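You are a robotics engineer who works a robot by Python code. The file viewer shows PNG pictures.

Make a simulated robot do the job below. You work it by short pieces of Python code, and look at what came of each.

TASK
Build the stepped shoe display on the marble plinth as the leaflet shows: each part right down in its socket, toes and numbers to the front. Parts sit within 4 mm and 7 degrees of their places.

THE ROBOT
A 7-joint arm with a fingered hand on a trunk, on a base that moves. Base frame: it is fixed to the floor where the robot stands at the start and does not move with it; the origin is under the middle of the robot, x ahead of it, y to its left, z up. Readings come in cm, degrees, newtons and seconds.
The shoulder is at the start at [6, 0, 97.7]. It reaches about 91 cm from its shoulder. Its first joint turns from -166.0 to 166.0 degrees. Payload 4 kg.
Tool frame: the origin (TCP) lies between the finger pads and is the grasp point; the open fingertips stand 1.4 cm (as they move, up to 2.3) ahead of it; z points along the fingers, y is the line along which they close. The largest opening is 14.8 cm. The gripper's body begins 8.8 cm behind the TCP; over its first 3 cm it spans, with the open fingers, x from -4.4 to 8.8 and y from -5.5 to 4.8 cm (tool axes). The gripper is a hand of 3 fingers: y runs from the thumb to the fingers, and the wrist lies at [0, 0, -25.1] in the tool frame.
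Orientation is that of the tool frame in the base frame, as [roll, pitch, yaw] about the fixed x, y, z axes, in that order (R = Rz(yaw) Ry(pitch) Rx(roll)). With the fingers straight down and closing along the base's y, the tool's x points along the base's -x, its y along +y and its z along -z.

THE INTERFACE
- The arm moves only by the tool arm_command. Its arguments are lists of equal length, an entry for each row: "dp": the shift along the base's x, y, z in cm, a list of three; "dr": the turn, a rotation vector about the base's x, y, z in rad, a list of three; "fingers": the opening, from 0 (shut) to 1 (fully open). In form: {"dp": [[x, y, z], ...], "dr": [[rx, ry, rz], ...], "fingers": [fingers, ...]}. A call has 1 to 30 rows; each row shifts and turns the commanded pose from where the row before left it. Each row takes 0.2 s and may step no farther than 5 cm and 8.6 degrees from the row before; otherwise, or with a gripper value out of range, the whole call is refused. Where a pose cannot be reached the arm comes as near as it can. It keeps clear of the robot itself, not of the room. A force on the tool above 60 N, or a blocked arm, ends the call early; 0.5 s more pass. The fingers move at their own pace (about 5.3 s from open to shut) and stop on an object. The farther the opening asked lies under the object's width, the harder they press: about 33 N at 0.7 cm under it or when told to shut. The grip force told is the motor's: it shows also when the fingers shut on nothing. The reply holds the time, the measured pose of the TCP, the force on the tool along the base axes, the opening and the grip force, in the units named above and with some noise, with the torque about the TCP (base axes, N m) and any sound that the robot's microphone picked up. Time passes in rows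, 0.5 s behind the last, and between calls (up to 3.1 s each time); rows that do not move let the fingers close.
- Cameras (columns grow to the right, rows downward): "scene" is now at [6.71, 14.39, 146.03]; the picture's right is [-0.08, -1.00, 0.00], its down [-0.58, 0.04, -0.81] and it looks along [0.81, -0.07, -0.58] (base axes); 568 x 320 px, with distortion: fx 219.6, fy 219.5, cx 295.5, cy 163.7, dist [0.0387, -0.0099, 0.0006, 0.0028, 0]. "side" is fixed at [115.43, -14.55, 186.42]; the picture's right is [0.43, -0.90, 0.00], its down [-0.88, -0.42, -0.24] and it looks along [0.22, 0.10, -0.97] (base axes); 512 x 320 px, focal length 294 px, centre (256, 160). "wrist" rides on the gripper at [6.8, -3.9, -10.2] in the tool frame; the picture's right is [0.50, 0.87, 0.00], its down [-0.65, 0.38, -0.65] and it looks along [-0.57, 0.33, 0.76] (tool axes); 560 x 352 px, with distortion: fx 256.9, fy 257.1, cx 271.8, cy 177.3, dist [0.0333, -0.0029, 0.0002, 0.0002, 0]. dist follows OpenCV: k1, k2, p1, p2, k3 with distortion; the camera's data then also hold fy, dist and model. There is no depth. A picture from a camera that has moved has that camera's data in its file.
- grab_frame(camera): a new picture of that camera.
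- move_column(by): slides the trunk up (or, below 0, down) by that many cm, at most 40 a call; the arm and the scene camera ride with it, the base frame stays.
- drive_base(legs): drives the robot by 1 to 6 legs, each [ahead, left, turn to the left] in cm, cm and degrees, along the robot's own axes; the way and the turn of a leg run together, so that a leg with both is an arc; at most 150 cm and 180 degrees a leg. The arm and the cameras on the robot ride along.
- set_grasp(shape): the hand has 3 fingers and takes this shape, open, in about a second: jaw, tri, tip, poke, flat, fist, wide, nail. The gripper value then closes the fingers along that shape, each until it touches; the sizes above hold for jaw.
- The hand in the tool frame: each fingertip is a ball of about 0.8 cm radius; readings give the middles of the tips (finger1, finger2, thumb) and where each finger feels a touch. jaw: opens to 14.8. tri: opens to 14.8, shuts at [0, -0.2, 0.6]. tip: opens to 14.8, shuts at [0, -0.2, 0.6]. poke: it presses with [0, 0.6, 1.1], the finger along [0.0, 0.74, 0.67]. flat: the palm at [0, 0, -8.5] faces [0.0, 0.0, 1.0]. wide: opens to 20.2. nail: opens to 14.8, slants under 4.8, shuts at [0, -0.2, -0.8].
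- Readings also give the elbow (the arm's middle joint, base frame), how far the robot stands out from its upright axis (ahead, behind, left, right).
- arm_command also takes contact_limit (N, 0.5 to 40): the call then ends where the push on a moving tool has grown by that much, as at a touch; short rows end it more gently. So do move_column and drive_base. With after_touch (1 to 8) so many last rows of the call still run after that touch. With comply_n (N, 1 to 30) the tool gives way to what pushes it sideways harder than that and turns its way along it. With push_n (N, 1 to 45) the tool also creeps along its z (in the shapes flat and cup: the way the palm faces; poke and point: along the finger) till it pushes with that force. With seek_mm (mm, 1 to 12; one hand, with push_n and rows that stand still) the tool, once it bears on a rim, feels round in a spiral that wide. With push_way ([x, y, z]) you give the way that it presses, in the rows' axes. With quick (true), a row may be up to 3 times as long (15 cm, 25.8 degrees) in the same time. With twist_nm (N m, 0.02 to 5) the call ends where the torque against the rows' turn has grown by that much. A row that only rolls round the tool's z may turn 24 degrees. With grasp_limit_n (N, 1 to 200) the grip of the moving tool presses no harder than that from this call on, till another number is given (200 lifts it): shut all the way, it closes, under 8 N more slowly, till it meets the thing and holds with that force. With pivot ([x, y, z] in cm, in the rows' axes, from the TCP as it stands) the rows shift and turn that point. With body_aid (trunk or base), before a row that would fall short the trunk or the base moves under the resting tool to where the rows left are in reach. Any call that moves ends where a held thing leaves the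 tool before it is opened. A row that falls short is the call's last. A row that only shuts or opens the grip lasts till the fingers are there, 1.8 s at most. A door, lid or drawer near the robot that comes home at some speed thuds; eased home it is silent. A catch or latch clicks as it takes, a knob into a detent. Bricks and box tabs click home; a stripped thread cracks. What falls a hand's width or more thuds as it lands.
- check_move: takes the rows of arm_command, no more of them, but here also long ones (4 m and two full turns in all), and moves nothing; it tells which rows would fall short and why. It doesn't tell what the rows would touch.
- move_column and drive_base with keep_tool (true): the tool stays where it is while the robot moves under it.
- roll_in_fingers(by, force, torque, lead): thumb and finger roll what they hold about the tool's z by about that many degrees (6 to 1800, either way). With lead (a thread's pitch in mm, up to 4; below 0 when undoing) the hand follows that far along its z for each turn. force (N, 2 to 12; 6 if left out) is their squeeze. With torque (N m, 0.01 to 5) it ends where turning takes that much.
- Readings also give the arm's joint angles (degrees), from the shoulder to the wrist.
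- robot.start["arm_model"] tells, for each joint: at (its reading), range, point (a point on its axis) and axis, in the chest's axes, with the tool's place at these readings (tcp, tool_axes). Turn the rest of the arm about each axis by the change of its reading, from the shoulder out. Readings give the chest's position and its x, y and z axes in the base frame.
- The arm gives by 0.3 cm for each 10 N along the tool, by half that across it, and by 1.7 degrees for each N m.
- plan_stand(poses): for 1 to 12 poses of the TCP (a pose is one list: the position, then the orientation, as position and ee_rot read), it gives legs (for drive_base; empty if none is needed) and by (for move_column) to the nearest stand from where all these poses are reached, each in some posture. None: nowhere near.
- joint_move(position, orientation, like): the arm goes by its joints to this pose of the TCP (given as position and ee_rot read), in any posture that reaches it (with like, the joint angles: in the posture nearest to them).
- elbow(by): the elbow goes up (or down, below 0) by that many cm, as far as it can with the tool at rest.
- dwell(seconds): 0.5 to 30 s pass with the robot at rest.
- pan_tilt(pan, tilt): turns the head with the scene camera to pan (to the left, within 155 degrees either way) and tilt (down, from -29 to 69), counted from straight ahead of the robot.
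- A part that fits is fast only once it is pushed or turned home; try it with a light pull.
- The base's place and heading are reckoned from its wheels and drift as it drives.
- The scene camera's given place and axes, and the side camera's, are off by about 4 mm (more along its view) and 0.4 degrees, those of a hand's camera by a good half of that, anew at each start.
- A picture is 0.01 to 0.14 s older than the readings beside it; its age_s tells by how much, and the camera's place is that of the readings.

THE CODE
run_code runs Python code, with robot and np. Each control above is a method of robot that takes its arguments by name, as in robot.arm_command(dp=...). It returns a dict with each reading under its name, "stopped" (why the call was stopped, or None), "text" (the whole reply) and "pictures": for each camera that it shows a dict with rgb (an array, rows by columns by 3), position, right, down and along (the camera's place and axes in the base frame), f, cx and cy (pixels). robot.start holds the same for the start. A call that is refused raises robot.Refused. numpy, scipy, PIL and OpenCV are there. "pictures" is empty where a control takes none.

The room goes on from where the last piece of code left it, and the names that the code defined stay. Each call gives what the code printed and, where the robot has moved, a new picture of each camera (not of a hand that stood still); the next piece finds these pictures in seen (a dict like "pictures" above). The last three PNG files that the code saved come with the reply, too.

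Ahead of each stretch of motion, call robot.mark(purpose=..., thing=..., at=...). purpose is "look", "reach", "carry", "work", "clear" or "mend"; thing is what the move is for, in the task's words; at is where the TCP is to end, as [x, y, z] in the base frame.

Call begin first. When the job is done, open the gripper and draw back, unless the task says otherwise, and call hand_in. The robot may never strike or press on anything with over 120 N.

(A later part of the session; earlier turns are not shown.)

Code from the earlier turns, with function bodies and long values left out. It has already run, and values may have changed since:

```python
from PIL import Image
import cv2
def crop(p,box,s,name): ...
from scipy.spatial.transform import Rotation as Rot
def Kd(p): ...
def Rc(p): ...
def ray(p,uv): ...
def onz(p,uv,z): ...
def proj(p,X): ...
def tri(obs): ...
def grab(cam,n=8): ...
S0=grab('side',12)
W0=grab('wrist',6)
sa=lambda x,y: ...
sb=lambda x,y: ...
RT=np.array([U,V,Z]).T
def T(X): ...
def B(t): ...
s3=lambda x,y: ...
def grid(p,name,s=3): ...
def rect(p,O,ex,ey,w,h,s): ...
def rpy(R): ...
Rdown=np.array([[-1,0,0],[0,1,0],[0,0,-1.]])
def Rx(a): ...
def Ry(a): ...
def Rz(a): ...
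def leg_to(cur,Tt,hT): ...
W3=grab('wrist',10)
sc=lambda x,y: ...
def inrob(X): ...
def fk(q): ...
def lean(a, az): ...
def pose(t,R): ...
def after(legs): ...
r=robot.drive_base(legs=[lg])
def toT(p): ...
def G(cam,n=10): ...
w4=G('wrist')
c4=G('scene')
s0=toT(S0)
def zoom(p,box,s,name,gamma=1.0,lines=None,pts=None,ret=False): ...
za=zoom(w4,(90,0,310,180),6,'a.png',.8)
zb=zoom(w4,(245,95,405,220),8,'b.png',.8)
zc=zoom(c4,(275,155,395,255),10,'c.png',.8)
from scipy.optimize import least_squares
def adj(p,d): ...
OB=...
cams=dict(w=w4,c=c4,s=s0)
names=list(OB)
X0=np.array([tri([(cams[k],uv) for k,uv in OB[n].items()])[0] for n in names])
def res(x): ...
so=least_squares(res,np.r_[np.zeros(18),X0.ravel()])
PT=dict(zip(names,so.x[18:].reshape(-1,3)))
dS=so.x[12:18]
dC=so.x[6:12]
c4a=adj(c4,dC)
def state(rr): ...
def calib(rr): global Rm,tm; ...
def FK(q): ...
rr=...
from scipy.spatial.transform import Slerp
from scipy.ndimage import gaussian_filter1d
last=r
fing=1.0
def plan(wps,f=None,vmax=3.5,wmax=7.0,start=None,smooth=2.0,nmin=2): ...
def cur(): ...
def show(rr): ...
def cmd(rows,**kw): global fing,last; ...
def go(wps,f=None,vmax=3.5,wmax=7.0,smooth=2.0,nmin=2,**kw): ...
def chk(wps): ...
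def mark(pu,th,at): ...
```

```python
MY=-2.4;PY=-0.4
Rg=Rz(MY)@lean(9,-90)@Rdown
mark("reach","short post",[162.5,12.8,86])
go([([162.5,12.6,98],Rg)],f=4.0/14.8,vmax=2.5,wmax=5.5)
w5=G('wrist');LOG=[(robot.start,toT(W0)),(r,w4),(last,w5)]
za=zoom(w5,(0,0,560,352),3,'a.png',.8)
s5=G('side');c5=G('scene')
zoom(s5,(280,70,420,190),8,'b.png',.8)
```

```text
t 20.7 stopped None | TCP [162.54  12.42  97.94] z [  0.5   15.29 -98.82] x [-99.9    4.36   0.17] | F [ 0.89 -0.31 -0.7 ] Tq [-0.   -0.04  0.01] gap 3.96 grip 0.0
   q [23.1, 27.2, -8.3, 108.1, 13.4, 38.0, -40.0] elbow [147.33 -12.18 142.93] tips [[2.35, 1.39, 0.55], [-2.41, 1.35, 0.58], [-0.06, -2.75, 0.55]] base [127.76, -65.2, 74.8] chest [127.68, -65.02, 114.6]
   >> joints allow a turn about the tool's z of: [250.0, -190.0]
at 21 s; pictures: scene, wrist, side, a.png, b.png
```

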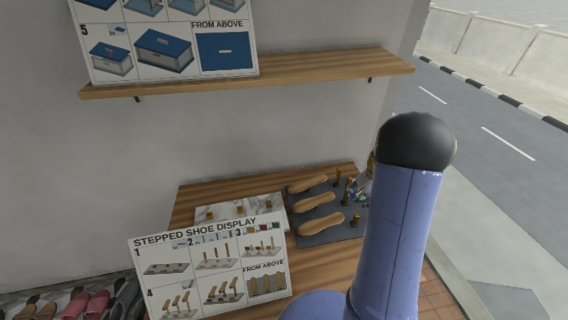

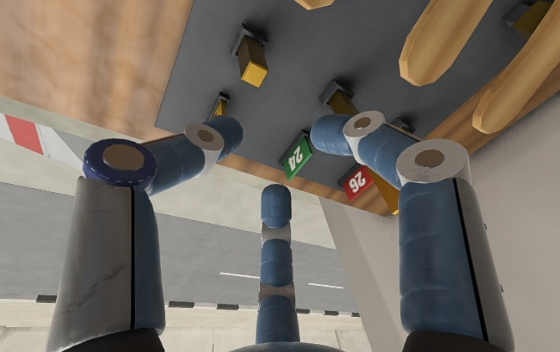

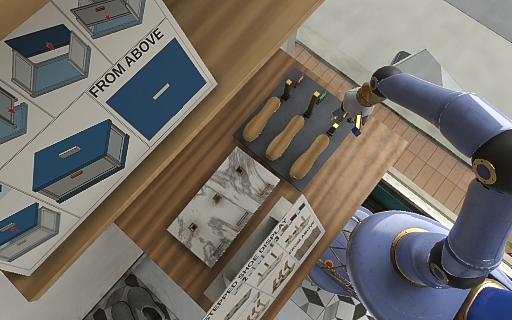

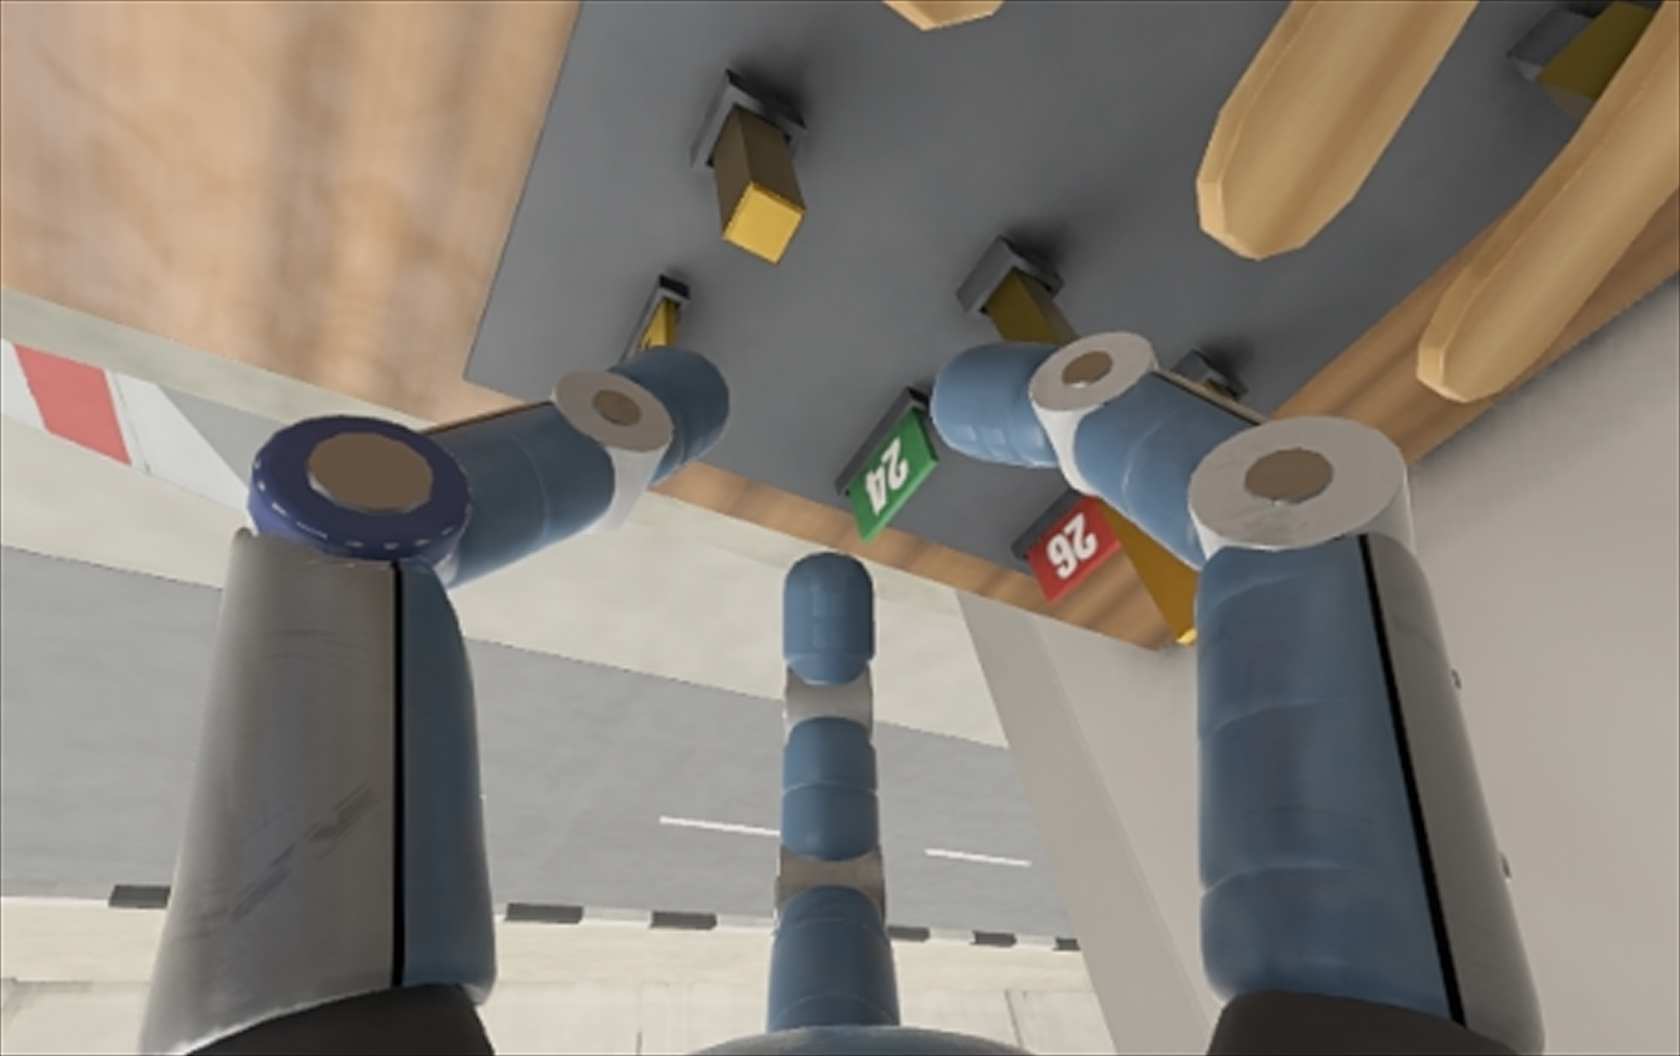

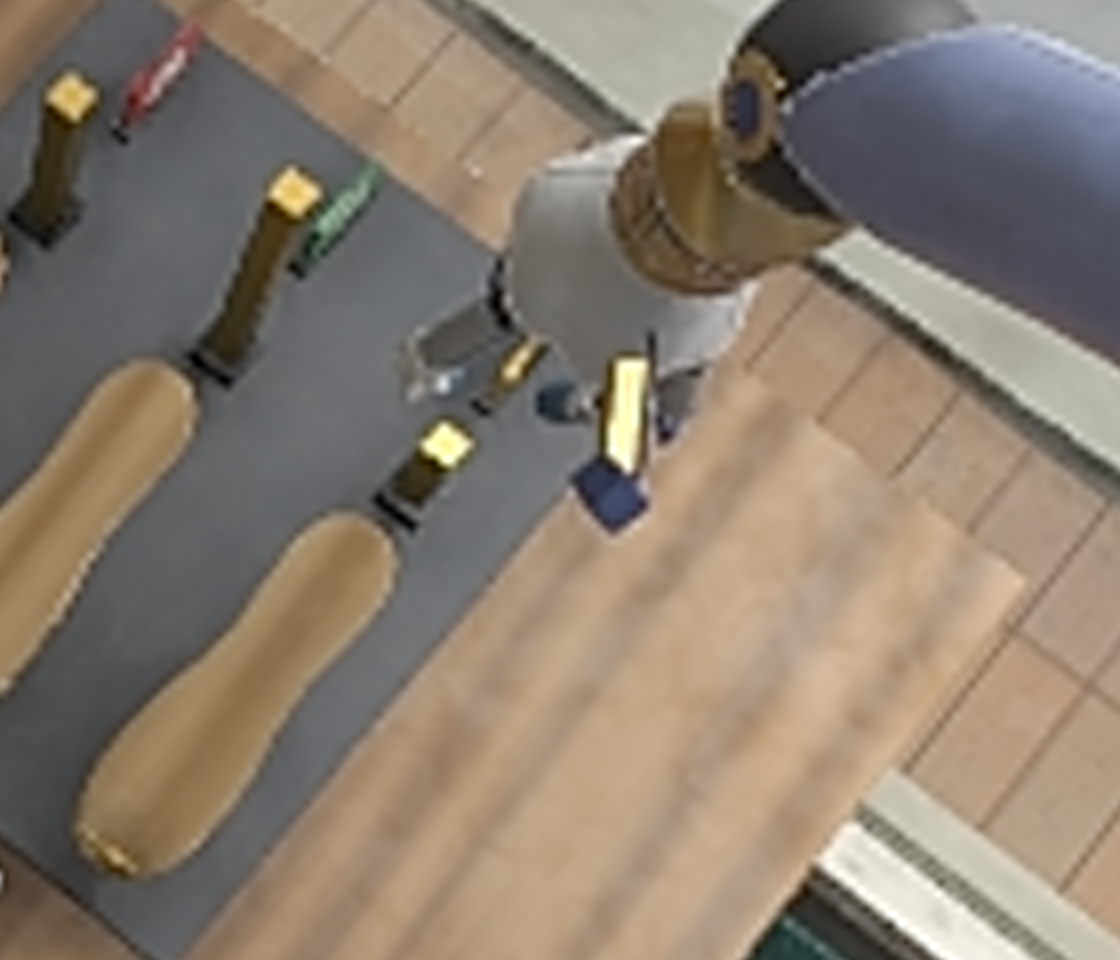

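```python
for rr,w in LOG:
    p,R=state(rr);print(R.T@(w['position']-p),(Rc(w)@R).ravel()*100)
def box(c,sx,sy,z0,z1,R=np.eye(3)):
    c=np.array(c,float);k=[(-1,-1),(1,-1),(1,1),(-1,1),(-1,-1)]
    a=[c+R@np.array([i*sx/2,j*sy/2,z0]) for i,j in k];b=[c+R@np.array([i*sx/2,j*sy/2,z1]) for i,j in k]
    return [a,b]+[[a[i],b[i]] for i in range(4)]
def ball(p,c,rad):
    d=c-p['position'];D=np.linalg.norm(d);d/=D;e1=np.cross(d,p['down']);e1/=np.linalg.norm(e1);e2=np.cross(d,e1)
    rr=rad*np.sqrt(1-(rad/D)**2);cc=c-d*rad**2/D
    return [[cc+rr*(np.cos(t)*e1+np.sin(t)*e2) for t in np.linspace(0,2*np.pi,40)]]
p,R=cur()
Ls=[(ball(w5,p+R@t,.8),(255,0,0)) for t in last['fingertips']]
za=zoom(w5,(185,100,385,240),6,'a.png',.8,lines=Ls)
zb=zoom(w5,(215,15,295,100),12,'b.png',.7)
zc=zoom(w4,(155,5,200,50),20,'c.png',.7)
```

```text
[  6.93  -4.12 -10.2 ] [ 49.98  86.61   0.06 -65.48  37.84 -65.42 -56.69  32.66  75.63]
[  6.91  -3.89 -10.18] [ 50.07  86.56   0.22 -65.48  38.04 -65.31 -56.62  32.56  75.73]
[  6.71  -3.95 -10.34] [ 50.19  86.49  -0.07 -65.36  37.87 -65.53 -56.66  32.93  75.53]
at 21 s; pictures: a.png, b.png, c.png
```

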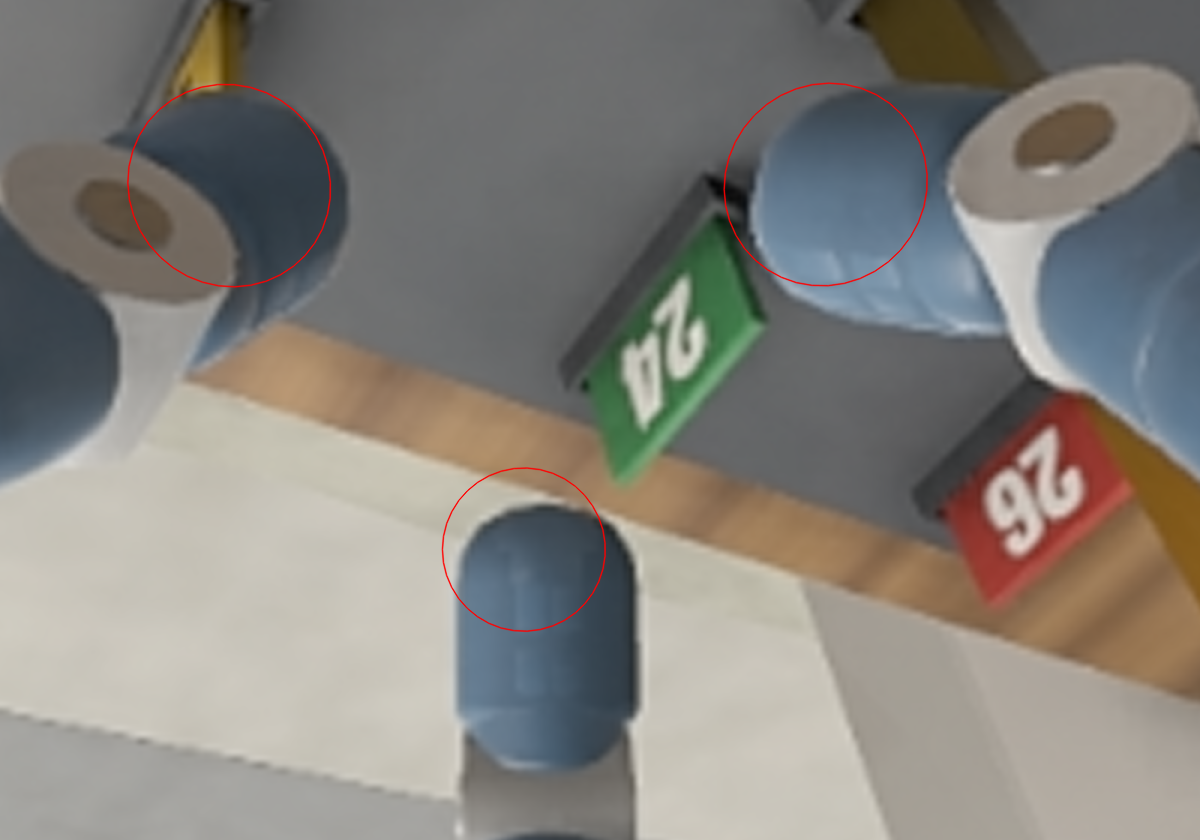

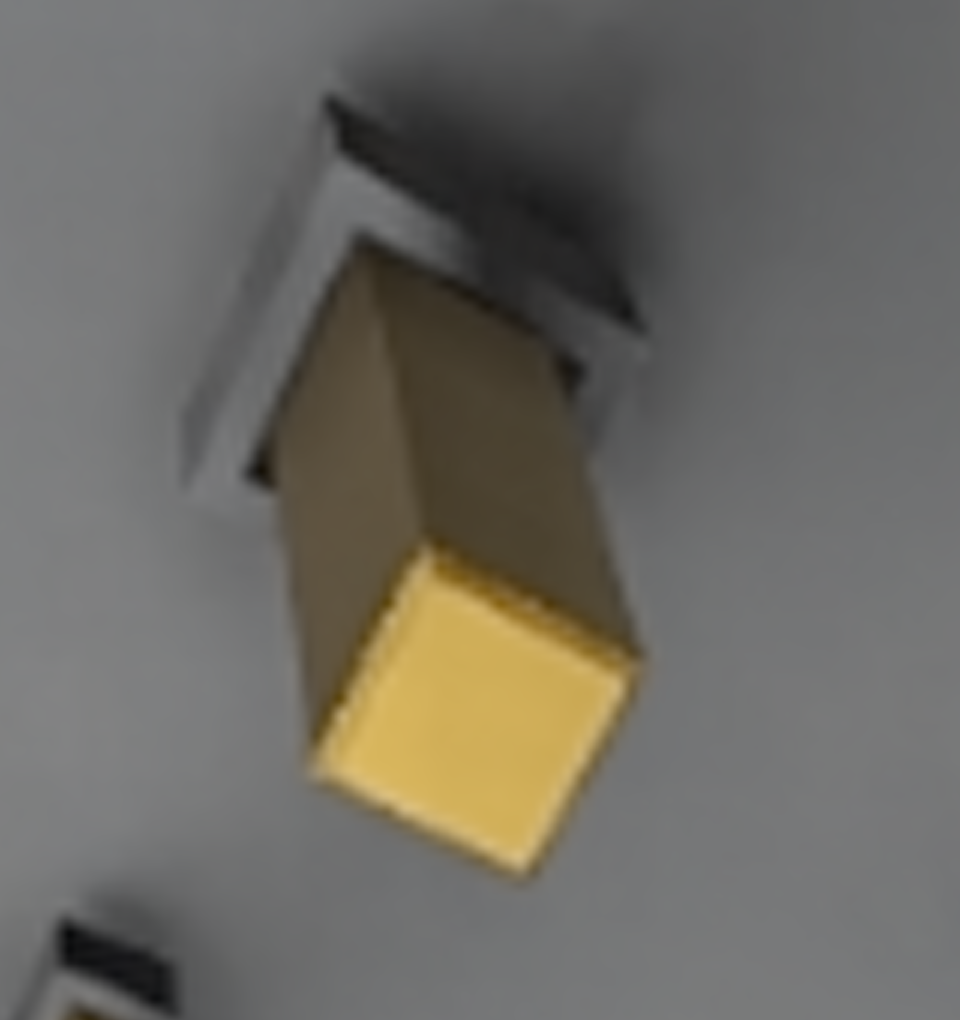

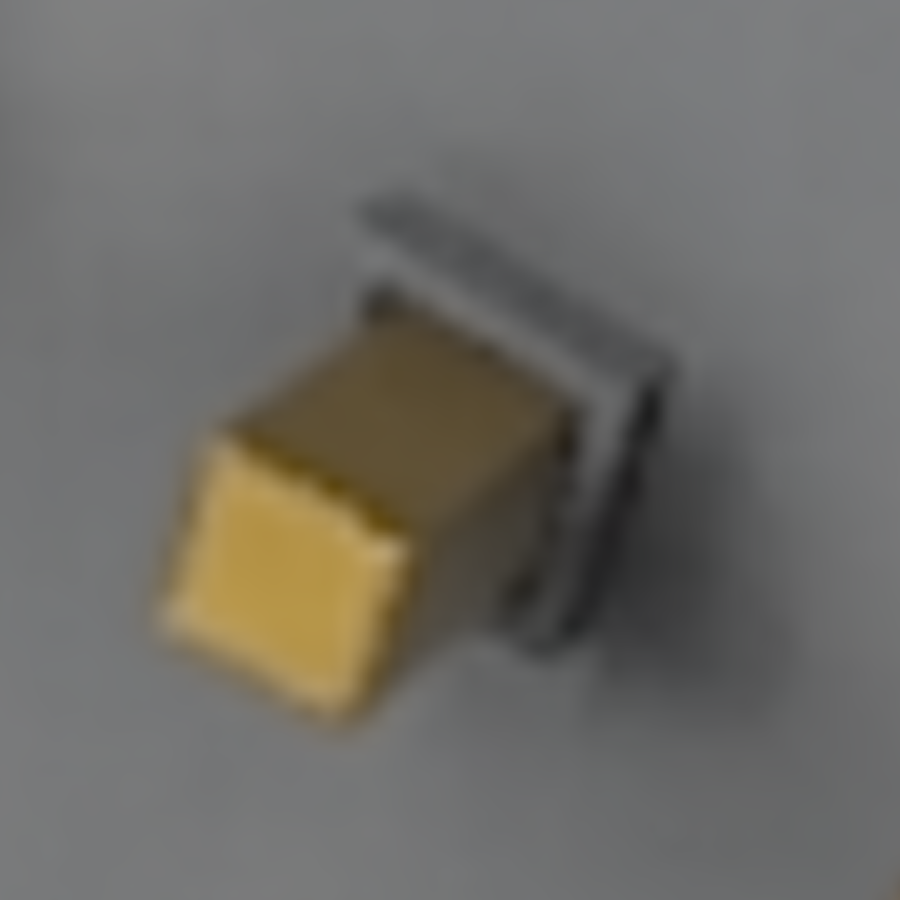

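```python
CP=np.array([6.82,-3.94,-10.22]);sa_,ca_=0.6547,0.7559
CR=np.array([[.5,.8660,0],[-.8660*ca_,.5*ca_,-sa_],[-.8660*sa_,.5*sa_,ca_]]);u_,_,v_=np.linalg.svd(CR);CR=u_@v_
def tcp_of(w):
    R=Rc(w).T@CR;return w['position']-R@CP,R
def cur(): return tcp_of(toT(robot.grab_frame(camera='wrist')['pictures']['wrist']))
print('expected',tcp_of(w4)[0]+np.array([162.5,12.6,98])-state(r)[0],'got',tcp_of(w5)[0])
print(np.degrees(Rot.from_matrix((Rg@state(r)[1].T@tcp_of(w4)[1])@tcp_of(w5)[1].T).as_rotvec()))
MD=np.zeros(6)
def W(w,d=None):
    d=MD if d is None else d
    M=Rc(w).T;return adj(w,np.r_[M@d[:3],M@d[3:]])
def Zm(x0,y0,s): return lambda x,y:(x0+(x+.5)/s-.5,y0+(y+.5)/s-.5)
f4=Zm(90,0,6);f5=Zm(0,0,3)
IM=dict(w4=w4,w5=w5)
O2={
'S_FL':dict(w5=zb(428,545),w4=zc(418,540)),'S_BL':dict(w5=zb(645,662),w4=zc(350,738)),
'S_BR':dict(w5=zb(529,884),w4=zc(155,622)),'S_FR':dict(w5=zb(308,772),w4=zc(217,428)),
'hS_FLb':dict(w5=zb(328,88),w4=zc(680,358)),'hS_FLt':dict(w5=zb(338,150),w4=zc(640,397)),
'hS_FRi':dict(w5=zb(240,478),w4=zc(372,280)),
'hL_FLb':dict(w5=f5(1002,233),w4=f4(491,452)),'hM_FLb':dict(w5=f5(1193,348),w4=f4(409,703)),
'G_TLf':dict(w5=za(752,316),w4=f4(212,405)),'hG_FLb':dict(w5=za(706,174),w4=f4(280,367)),'hG_FRb':dict(w5=za(558,366),w4=f4(92,261)),
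}
for n in OB:
    O2[n]={dict(w='w4',c='c4',s='s0')[k]:v for k,v in OB[n].items()}
O2['S']['w5']=zb(478,716);O2['matFR']['w5']=f5(466,377)
TIPS=[(np.array([0,-2.76,.58]),za(240,200)),(np.array([2.39,1.38,.58]),za(857,196)),(np.array([-2.39,1.38,.58]),za(547,585))]
def BA(verbose=True):
    global MD,PT,dS,dC
    names=list(O2);ks=list(IM)
    def camset(x):
        cs={k:adj(W(IM[k],x[:6]),x[18+6*i:24+6*i]) for i,k in enumerate(ks)};cs['c4']=adj(c4,x[6:12]);cs['s0']=adj(s0,x[12:18]);return cs
    n0=18+6*len(ks);x0=np.r_[MD,dC,dS,np.zeros(6*len(ks))];cs=camset(x0)
    X0=np.array([tri([(cs[k],uv) for k,uv in O2[n].items()])[0] for n in names])
    idx={k:[i for i,n in enumerate(names) if k in O2[n]] for k in cs};uvs={k:np.array([O2[names[i]][k] for i in idx[k]]) for k in cs}
    def res(x):
        cs=camset(x);X=x[n0:].reshape(-1,3);e=[]
        for k in cs:
            if idx[k]: e+=list(((proj(cs[k],X[idx[k]])-uvs[k])/(.35 if k[0]=='w' else .5)).ravel())
        p,R=tcp_of(w5);ww=W(w5,x[:6])
        for t,uv in TIPS: e+=list((proj(ww,p+R@t)[0]-uv)/[1,2.5])
        e+=list(x[:3]/[.25,.25,.35])+list(x[3:6]/.25)+list(x[6:9]/.4)+list(x[9:12]/.4)+list(x[12:15]/[2,2,.5])+list(x[15:18]/[.4,.4,1.5])+list(x[18:n0]/.03)
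        return np.array(e)
    so=least_squares(res,np.r_[x0,X0.ravel()],loss='soft_l1');x=so.x
    MD,dC,dS=x[:6],x[6:12],x[12:18];PT=dict(zip(names,x[n0:].reshape(-1,3)));cs=camset(x)
    print(so.cost,x[:n0].reshape(-1,6))
    if verbose:
        for n in names: print(n,PT[n],{k:list(np.round(proj(cs[k],PT[n])[0]-uv,1).tolist()) for k,uv in O2[n].items()})
BA()
```

```text
expected [162.47  12.5   97.95] got [162.64  12.41  98.07]
[-0.03 -0.03  0.03]
25.872896674861693 [[-0.21 -0.09 -0.08  0.17 -0.04  0.23]
 [ 0.14  0.07 -0.04 -0.03 -0.26 -0.04]
 [-0.2   0.51 -0.2  -0.43  0.12 -0.83]
 [ 0.01 -0.    0.   -0.   -0.   -0.01]
 [-0.01  0.   -0.    0.    0.    0.01]]
S_FL [161.82  11.54  87.31] {'w5': [-0.1, -0.1], 'w4': [-0.8, 0.2]}
S_BL [161.72  12.97  87.91] {'w5': [0.1, 0.1], 'w4': [0.2, -0.1]}
S_BR [163.43  12.98  87.69] {'w5': [-0.0, -0.0], 'w4': [-0.0, 0.0]}
S_FR [163.3   11.31  87.79] {'w5': [-0.1, -0.1], 'w4': [-0.3, 0.2]}
hS_FLb [161.19  11.01  80.56] {'w5': [-0.0, 0.1], 'w4': [0.2, -0.0]}
hS_FLt [161.12  10.94  82.46] {'w5': [-0.0, 0.1], 'w4': [0.2, -0.0]}
hS_FRi [163.42  11.09  82.7 ] {'w5': [0.0, 0.1], 'w4': [0.2, -0.1]}
hL_FLb [161.8   22.38  80.33] {'w5': [-0.2, 0.1], 'w4': [0.2, 0.4]}
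hM_FLb [162.48  33.88  80.01] {'w5': [0.0, -0.0], 'w4': [-0.1, -0.0]}
G_TLf [169.21  22.82  84.86] {'w5': [0.1, 0.0], 'w4': [-0.0, -0.2]}
hG_FLb [168.68  22.45  80.91] {'w5': [0.2, 0.0], 'w4': [0.0, -0.6]}
hG_FRb [174.29  21.83  81.29] {'w5': [0.1, 0.0], 'w4': [0.0, -0.2]}
S [162.65  12.26  87.37] {'w4': [-0.4, 0.4], 'c4': [0.2, 0.3], 's0': [0.2, -0.6], 'w5': [-0.1, -0.2]}
L [163.1   23.31  97.4 ] {'w4': [-0.0, 0.0], 's0': [-0.0, 0.2]}
M [163.73  34.48  92.18] {'w4': [0.1, -0.0], 'c4': [0.3, -0.3], 's0': [-0.1, -0.1]}
matFL [137.33   8.07  80.13] {'w4': [-0.0, 0.2], 'c4': [0.5, 0.6], 's0': [0.0, 0.0]}
matBL [138.91  41.09  80.28] {'w4': [0.1, -0.0], 'c4': [0.3, -0.0], 's0': [-0.1, -0.3]}
matFR [174.75   6.13  81.21] {'c4': [-0.1, 0.0], 's0': [0.4, 0.1], 'w5': [0.0, 0.0]}
plFR [135.87  16.49  81.83] {'w4': [-0.0, -0.1], 'c4': [-0.1, -0.2], 's0': [0.0, 0.0]}
plBR [135.99  36.59  81.91] {'w4': [-0.1, 0.1], 'c4': [-0.1, 0.5], 's0': [0.1, 0.0]}
plBL [97.74 37.13 81.57] {'w4': [-0.2, 0.1], 's0': [0.1, 0.4]}
k3 [129.51  29.86  83.7 ] {'w4': [0.1, -0.0], 's0': [-0.0, -0.2]}
k2 [116.81  30.04  83.54] {'w4': [0.0, -0.0], 's0': [-0.0, -0.1]}
k1 [104.23  30.22  83.56] {'w4': [-0.1, 0.0], 's0': [0.1, 0.1]}
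leafTR [131.68   8.44 105.81] {'w4': [0.1, -0.0], 's0': [-0.1, -0.4]}
heel1 [157.16  12.63  88.23] {'w4': [-0.1, -0.1], 'c4': [-0.6, -0.4], 's0': [0.0, 0.6]}
heel2 [157.73  23.72  88.1 ] {'w4': [-0.2, 0.1], 'c4': [-0.3, 0.3], 's0': [0.1, 0.5]}
heel3 [158.36  34.89  87.92] {'w4': [-0.1, 0.0], 'c4': [-0.2, -0.0], 's0': [0.0, 0.3]}
toe1 [139.05  13.43  83.79] {'w4': [0.3, -0.3], 'c4': [0.2, -1.5], 's0': [-1.2, -1.2]}
at 21 s; pictures: none, as the robot has not moved
```

```python
def toolcam(w):
    p,R=tcp_of(w);q=W(w)
    q['position']=R.T@(q['position']-p)
    for k in ['right','down','along']: q[k]=R.T@q[k]
    return q
def onplane(p,uv,P0,n):
    rr=ray(p,uv);return p['position']+rr*((np.array(P0)-p['position'])@n)/(rr@n)
tc=toolcam(w5);n1=np.array([.5,-.866,0]);e1=np.array([.866,.5,0])
for uv in [(429.3,158.3),(361.8,123)]:
    X=onplane(tc,uv,n1*.9,n1);print('f1',X@e1,X[2])
for uv in [(123.3,156.3),(205.3,135.3)]: print('th',onplane(tc,uv,[.9,0,0],np.array([1.,0,0])))
GP=np.array([0,-.2,.58])
tg=np.array([162.6,12.25,86.1])-Rg@GP
go([([tg[0],tg[1],91],Rg),(tg,Rg)],f=3.3/14.8,vmax=2.0)
w6=G('wrist');LOG.append((last,w6));print(tg,tcp_of(w6)[0])
za=zoom(w6,(200,60,360,220),7,'a.png',.7,lines=[(box([162.6,12.25,80.4],1.6,1.6,0,7,Rz(MY)),(255,0,0))])
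```

```text
f1 5.4894628456517855 -4.225413970643521
f1 4.370351090511594 -1.130879053917548
th [ 0.9  -5.67 -4.19]
th [ 0.9  -3.77 -1.5 ]
t 22.6 stopped None | TCP [162.73  12.29  86.68] z [  0.85  16.14 -98.69] x [-99.91   4.19  -0.17] | F [-0.07  0.29 -0.1 ] Tq [-0.01  0.04  0.01] gap 3.2 grip 0.1
   q [27.6, 40.7, -3.1, 110.1, 17.5, 22.2, -45.2] elbow [151.78  -7.24 138.1 ] tips [[2.04, 1.27, 0.62], [-2.15, 1.22, 0.6], [0.01, -2.49, 0.62]] base [127.76, -65.2, 74.8] chest [127.7, -65.02, 114.6]
   >> joints allow a turn about the tool's z of: [260.0, -190.0]
[162.6   12.36  86.7 ] [162.52  12.32  86.62]
at 23 s; pictures: scene, wrist, side, a.png
```

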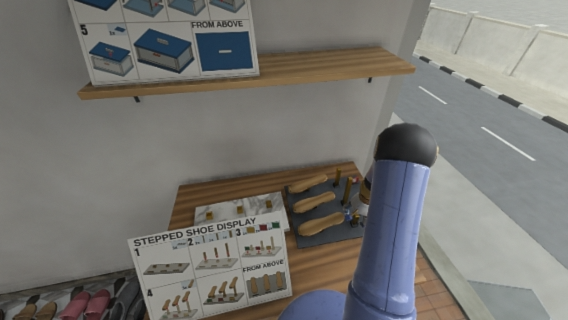

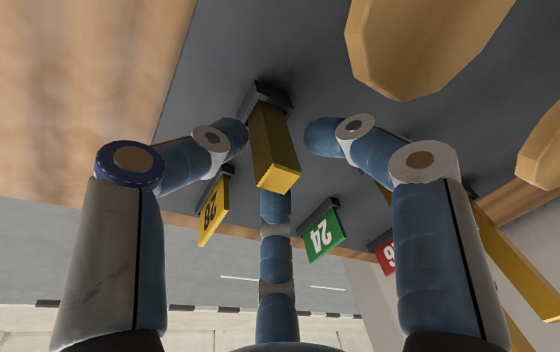

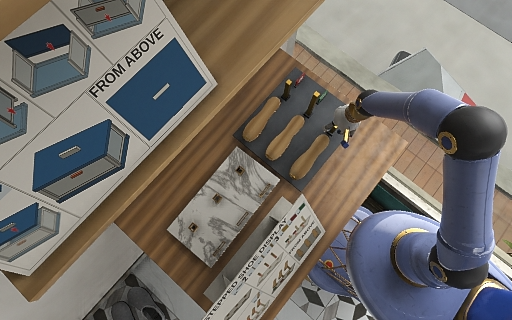

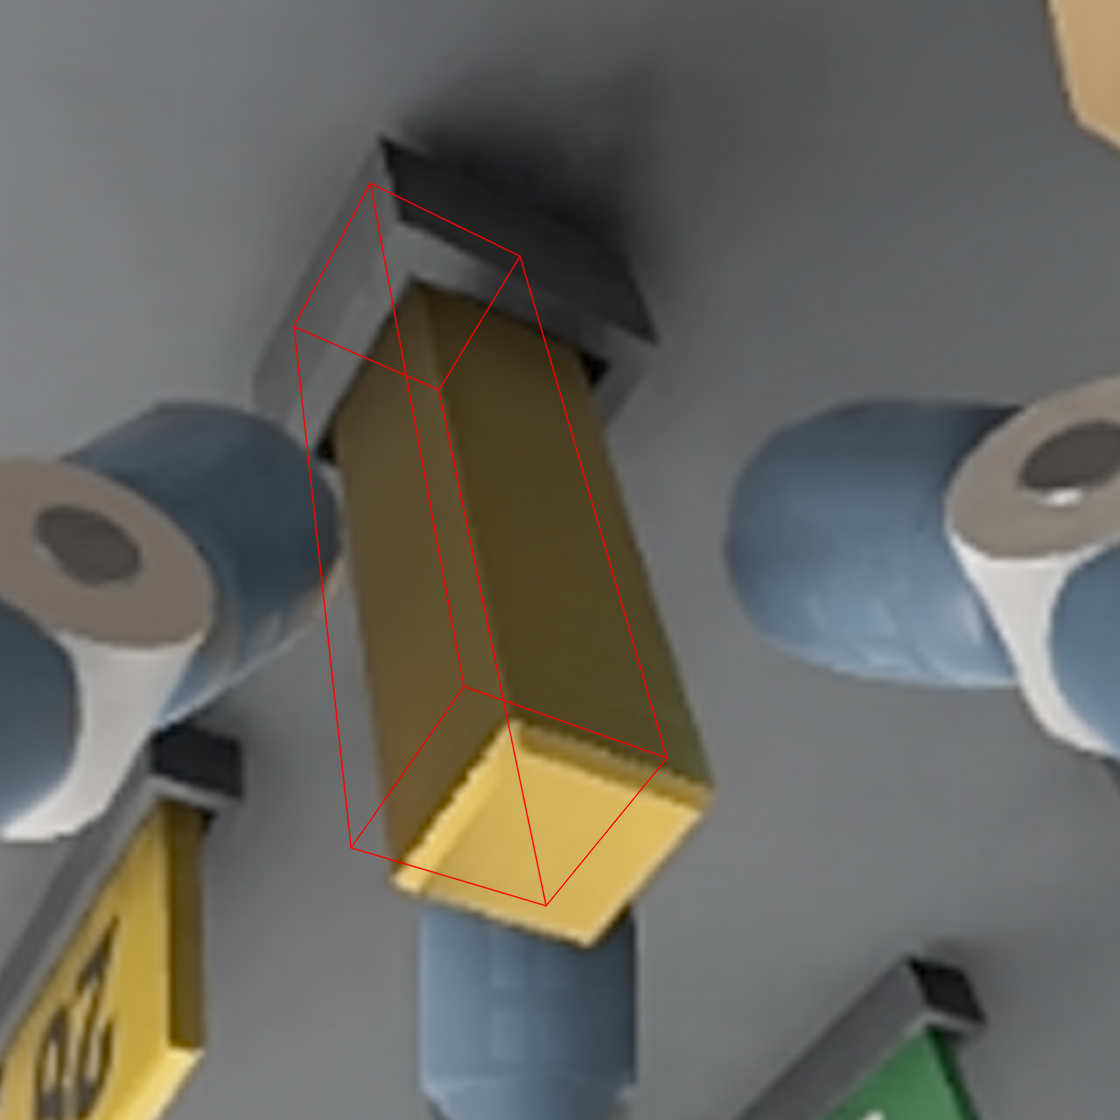

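```python
IM['w6']=w6
for n,uv in [('S_FL',(512,716)),('S_BL',(714,791)),('S_BR',(591,950)),('S_FR',(390,881)),('hS_FLb',(381,134)),('hS_FLt',(398,218)),('hS_FRi',(314,456)),('hG_FLb',(908,957))]: O2[n]['w6']=za(*uv)
def still(n,f,**kw): return cmd(dict(dp=[[0,0,0]]*n,dr=[[0,0,0]]*n,fingers=[float(f)]*n),**kw)
still(2,0.0,grasp_limit_n=25)
w7=G('wrist');LOG.append((last,w7));print(tcp_of(w7)[0])
za=zoom(W(w7),(200,60,360,220),7,'a.png',.7,lines=[(box([162.6,12.25,80.4],1.6,1.6,0,7,Rz(MY)),(255,0,0))])
```

```text
t 24.3 stopped None | TCP [162.72  12.29  86.67] z [  0.85  16.14 -98.69] x [-99.91   4.19  -0.17] | F [-0.01 -0.82 -0.9 ] Tq [-0.01  0.01 -0.03] gap 1.36 grip 25.3
   q [27.6, 40.7, -3.0, 110.1, 17.5, 22.2, -45.2] elbow [151.64  -7.32 137.75] tips [[1.25, 0.37, 0.35], [-1.24, 0.23, 0.4], [0.05, -0.45, 0.2]] base [127.76, -65.2, 74.8] chest [127.7, -65.02, 114.6]
   >> mean force: [0.0, -0.11, -0.09]
   >> touch: [[0.82, 0.35, 0.31], [-0.81, 0.24, 0.41], [0.05, 0.05, 0.3]]
   >> joints allow a turn about the tool's z of: [260.0, -190.0]
[162.52  12.32  86.61]
at 24 s; pictures: scene, wrist, side, a.png
```

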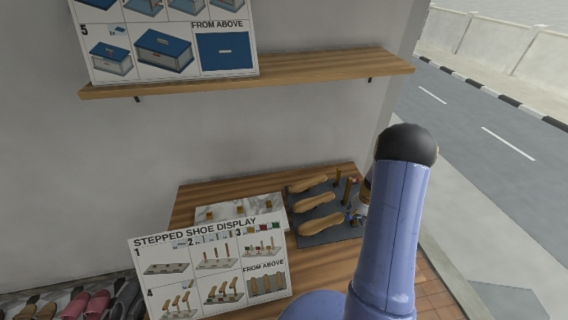

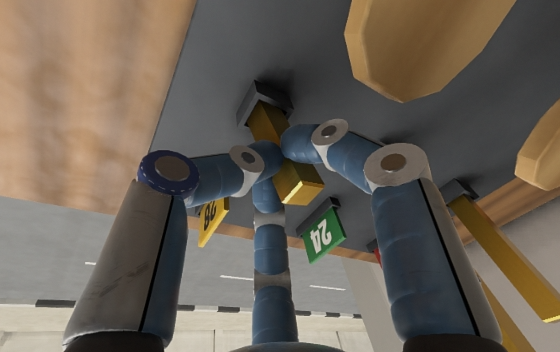

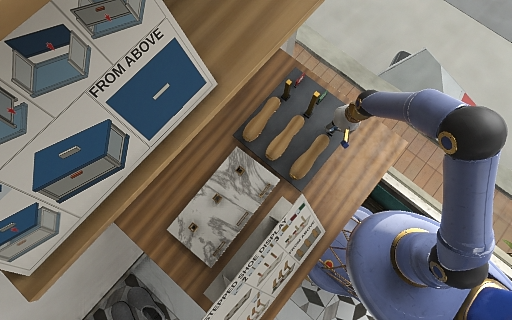

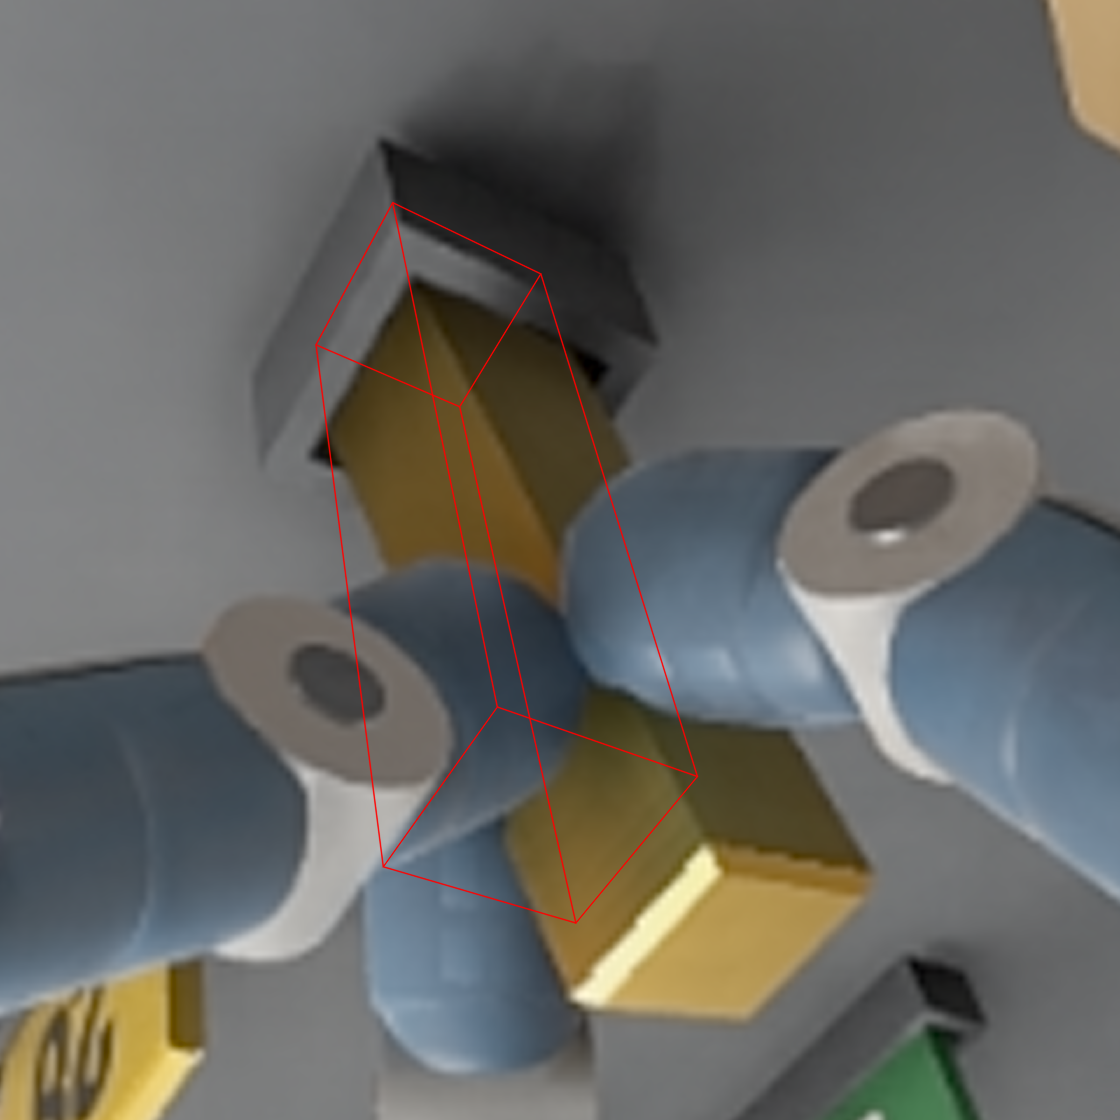

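```python
mark("mend","short post",[162.6,12.3,86.7])
still(1,3.6/14.8)
w8=G('wrist');LOG.append((last,w8));print(tcp_of(w8)[0])
za=zoom(W(w8),(200,60,360,220),7,'a.png',.7,lines=[(box([162.6,12.25,80.4],1.6,1.6,0,7,Rz(MY)),(255,0,0))])
for a in (5,6,7,8):
    Ra=lean(a,-65)@Rz(-45)@Rdown
    print(a);chk([([162.5,12.7,95],Ra),([140,25,100],Ra),([104.2,30.3,91],Ra),([104.2,30.3,87.5],Ra)])
```

```text
t 25.9 stopped None | TCP [162.71  12.3   86.67] z [  0.85  16.14 -98.69] x [-99.91   4.19  -0.17] | F [-0.44 -0.31  0.1 ] Tq [ 0.03 -0.03  0.  ] gap 3.63 grip 0.0
   q [27.6, 40.7, -3.0, 110.1, 17.5, 22.1, -45.2] elbow [151.44  -7.36 137.76] tips [[2.25, 1.39, 0.58], [-2.16, 1.31, 0.45], [0.03, -2.48, 0.58]] base [127.76, -65.2, 74.8] chest [127.7, -65.02, 114.6]
   >> mean force: [0.0, -0.15, -0.14]
   >> joints allow a turn about the tool's z of: [260.0, -190.0]
[162.51  12.33  86.62]
5
every row is in reach
fingertips at the last pose, as now bent (base frame): [[108.3, 8.8, 87.2], [110.6, 4.9, 86.9], [106.3, 4.9, 86.9]]
6
every row is in reach
fingertips at the last pose, as now bent (base frame): [[108.3, 8.8, 87.2], [110.6, 4.9, 86.9], [106.3, 4.9, 86.9]]
7
every row is in reach
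fingertips at the last pose, as now bent (base frame): [[108.3, 8.8, 87.3], [110.6, 5.0, 86.9], [106.3, 4.9, 86.9]]
8
every row is in reach
fingertips at the last pose, as now bent (base frame): [[108.3, 8.8, 87.3], [110.6, 5.0, 86.8], [106.3, 4.9, 86.8]]
at 26 s; pictures: scene, wrist, side, a.png
```

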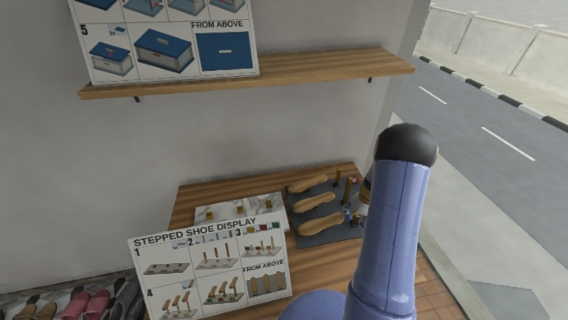

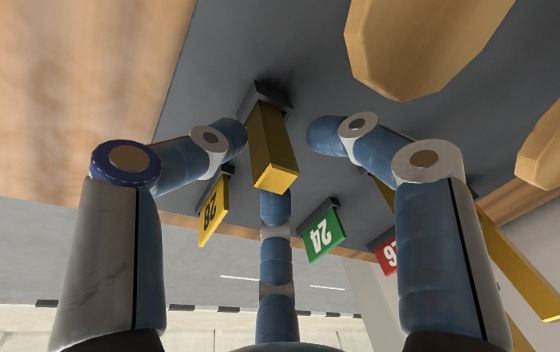

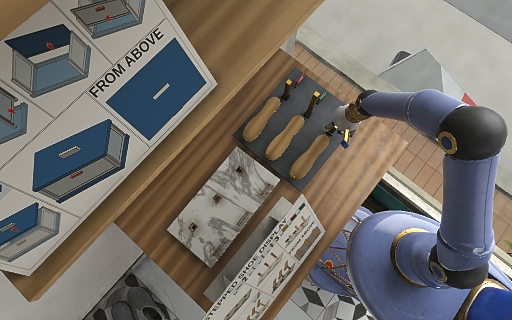

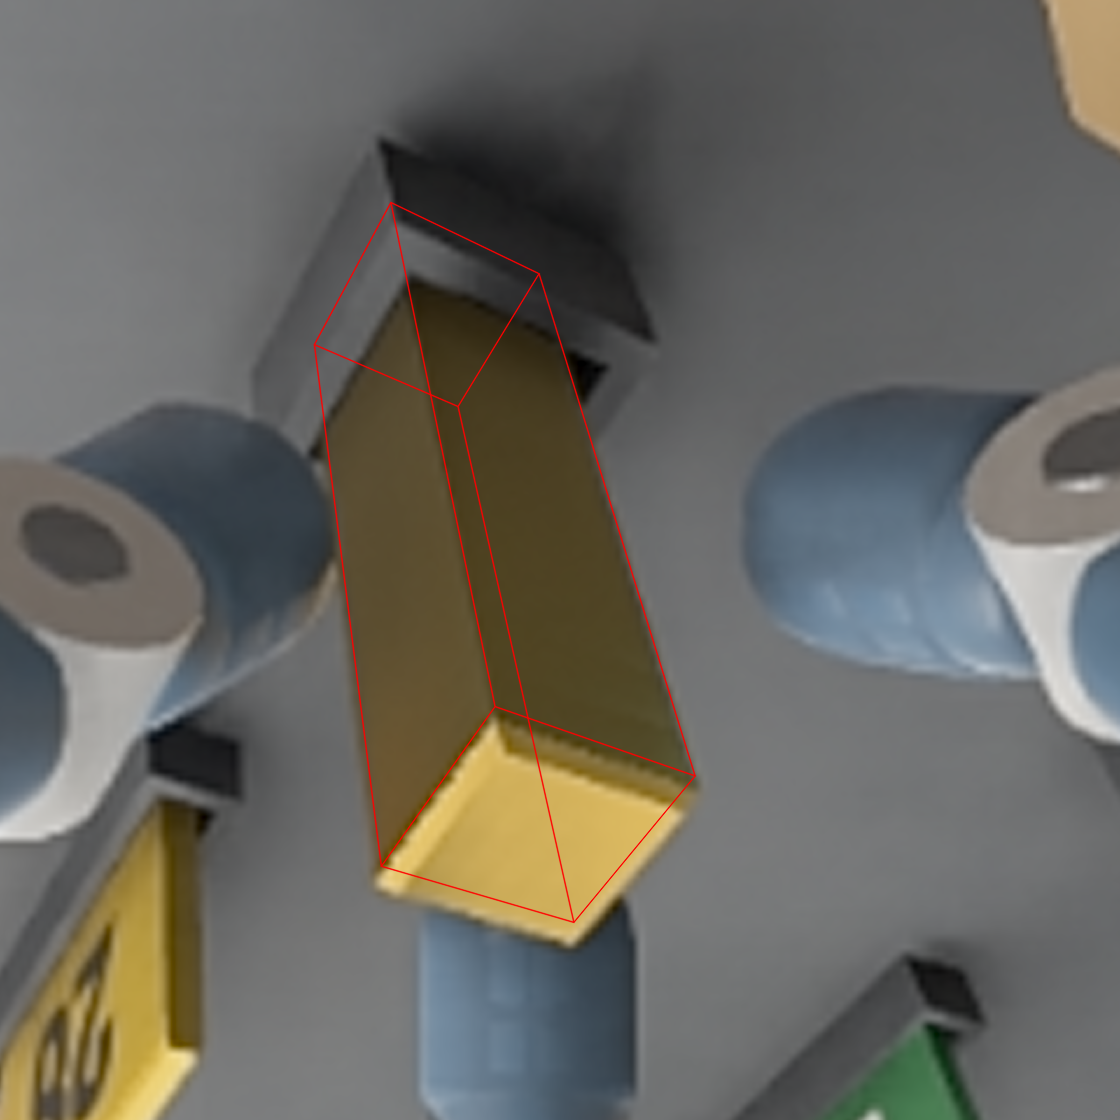

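```python
Rg=Rz(MY)@lean(6,-65)@Rz(-45)@Rdown
GP=np.array([0,.2,.58])
tg=np.array([162.65,12.28,85.8])-Rg@GP
mark("reach","short post",tg)
go([(tg,Rg)],wmax=8)
w9=G('wrist');LOG.append((last,w9));print(tg,tcp_of(w9)[0])
still(2,0.0,grasp_limit_n=14)
w10=G('wrist');LOG.append((last,w10))
Lb=[(box([162.65,12.28,80.4],1.6,1.6,0,7,Rz(MY)),(255,0,0))]
za=zoom(W(w9),(200,60,360,220),7,'a.png',.7,lines=Lb)
zb=zoom(W(w10),(200,60,360,220),7,'b.png',.7,lines=Lb)
```

```text
t 28.0 stopped None | TCP [162.68  12.16  86.55] z [ -3.91   9.41 -99.48] x [-67.38  73.27   9.58] | F [0.03 0.31 0.  ] Tq [-0.02  0.01 -0.02] gap 3.67 grip 0.1
   q [18.4, 43.6, -15.2, 105.8, 29.9, 31.6, -9.4] elbow [149.39  -4.81 136.71] tips [[2.25, 1.39, 0.58], [-2.16, 1.31, 0.45], [0.03, -2.56, 0.6]] base [127.76, -65.2, 74.8] chest [127.69, -65.01, 114.6]
   >> joints allow a turn about the tool's z of: [210.0, -240.0]
[162.53  12.09  86.37] [162.47  12.18  86.41]
t 29.7 stopped None | TCP [162.69  12.15  86.52] z [ -3.79   9.53 -99.47] x [-67.38  73.27   9.58] | F [-0.85 -0.3   0.7 ] Tq [-0.04 -0.02  0.  ] gap 1.79 grip 9.3
   q [18.4, 43.6, -15.1, 105.8, 29.9, 31.5, -9.5] elbow [149.09  -4.79 136.8 ] tips [[1.17, 0.59, 0.47], [-1.29, 0.86, 0.52], [0.0, -1.52, 0.47]] base [127.76, -65.2, 74.8] chest [127.69, -65.02, 114.6]
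   >> mean force: [-0.11, -0.18, 0.13]
   >> touch: [[0.65, 0.27, 0.42], [-0.92, 0.52, 0.55], [-0.39, -1.12, 0.51]]
   >> joints allow a turn about the tool's z of: [210.0, -240.0]
at 30 s; pictures: scene, wrist, side, a.png, b.png
```

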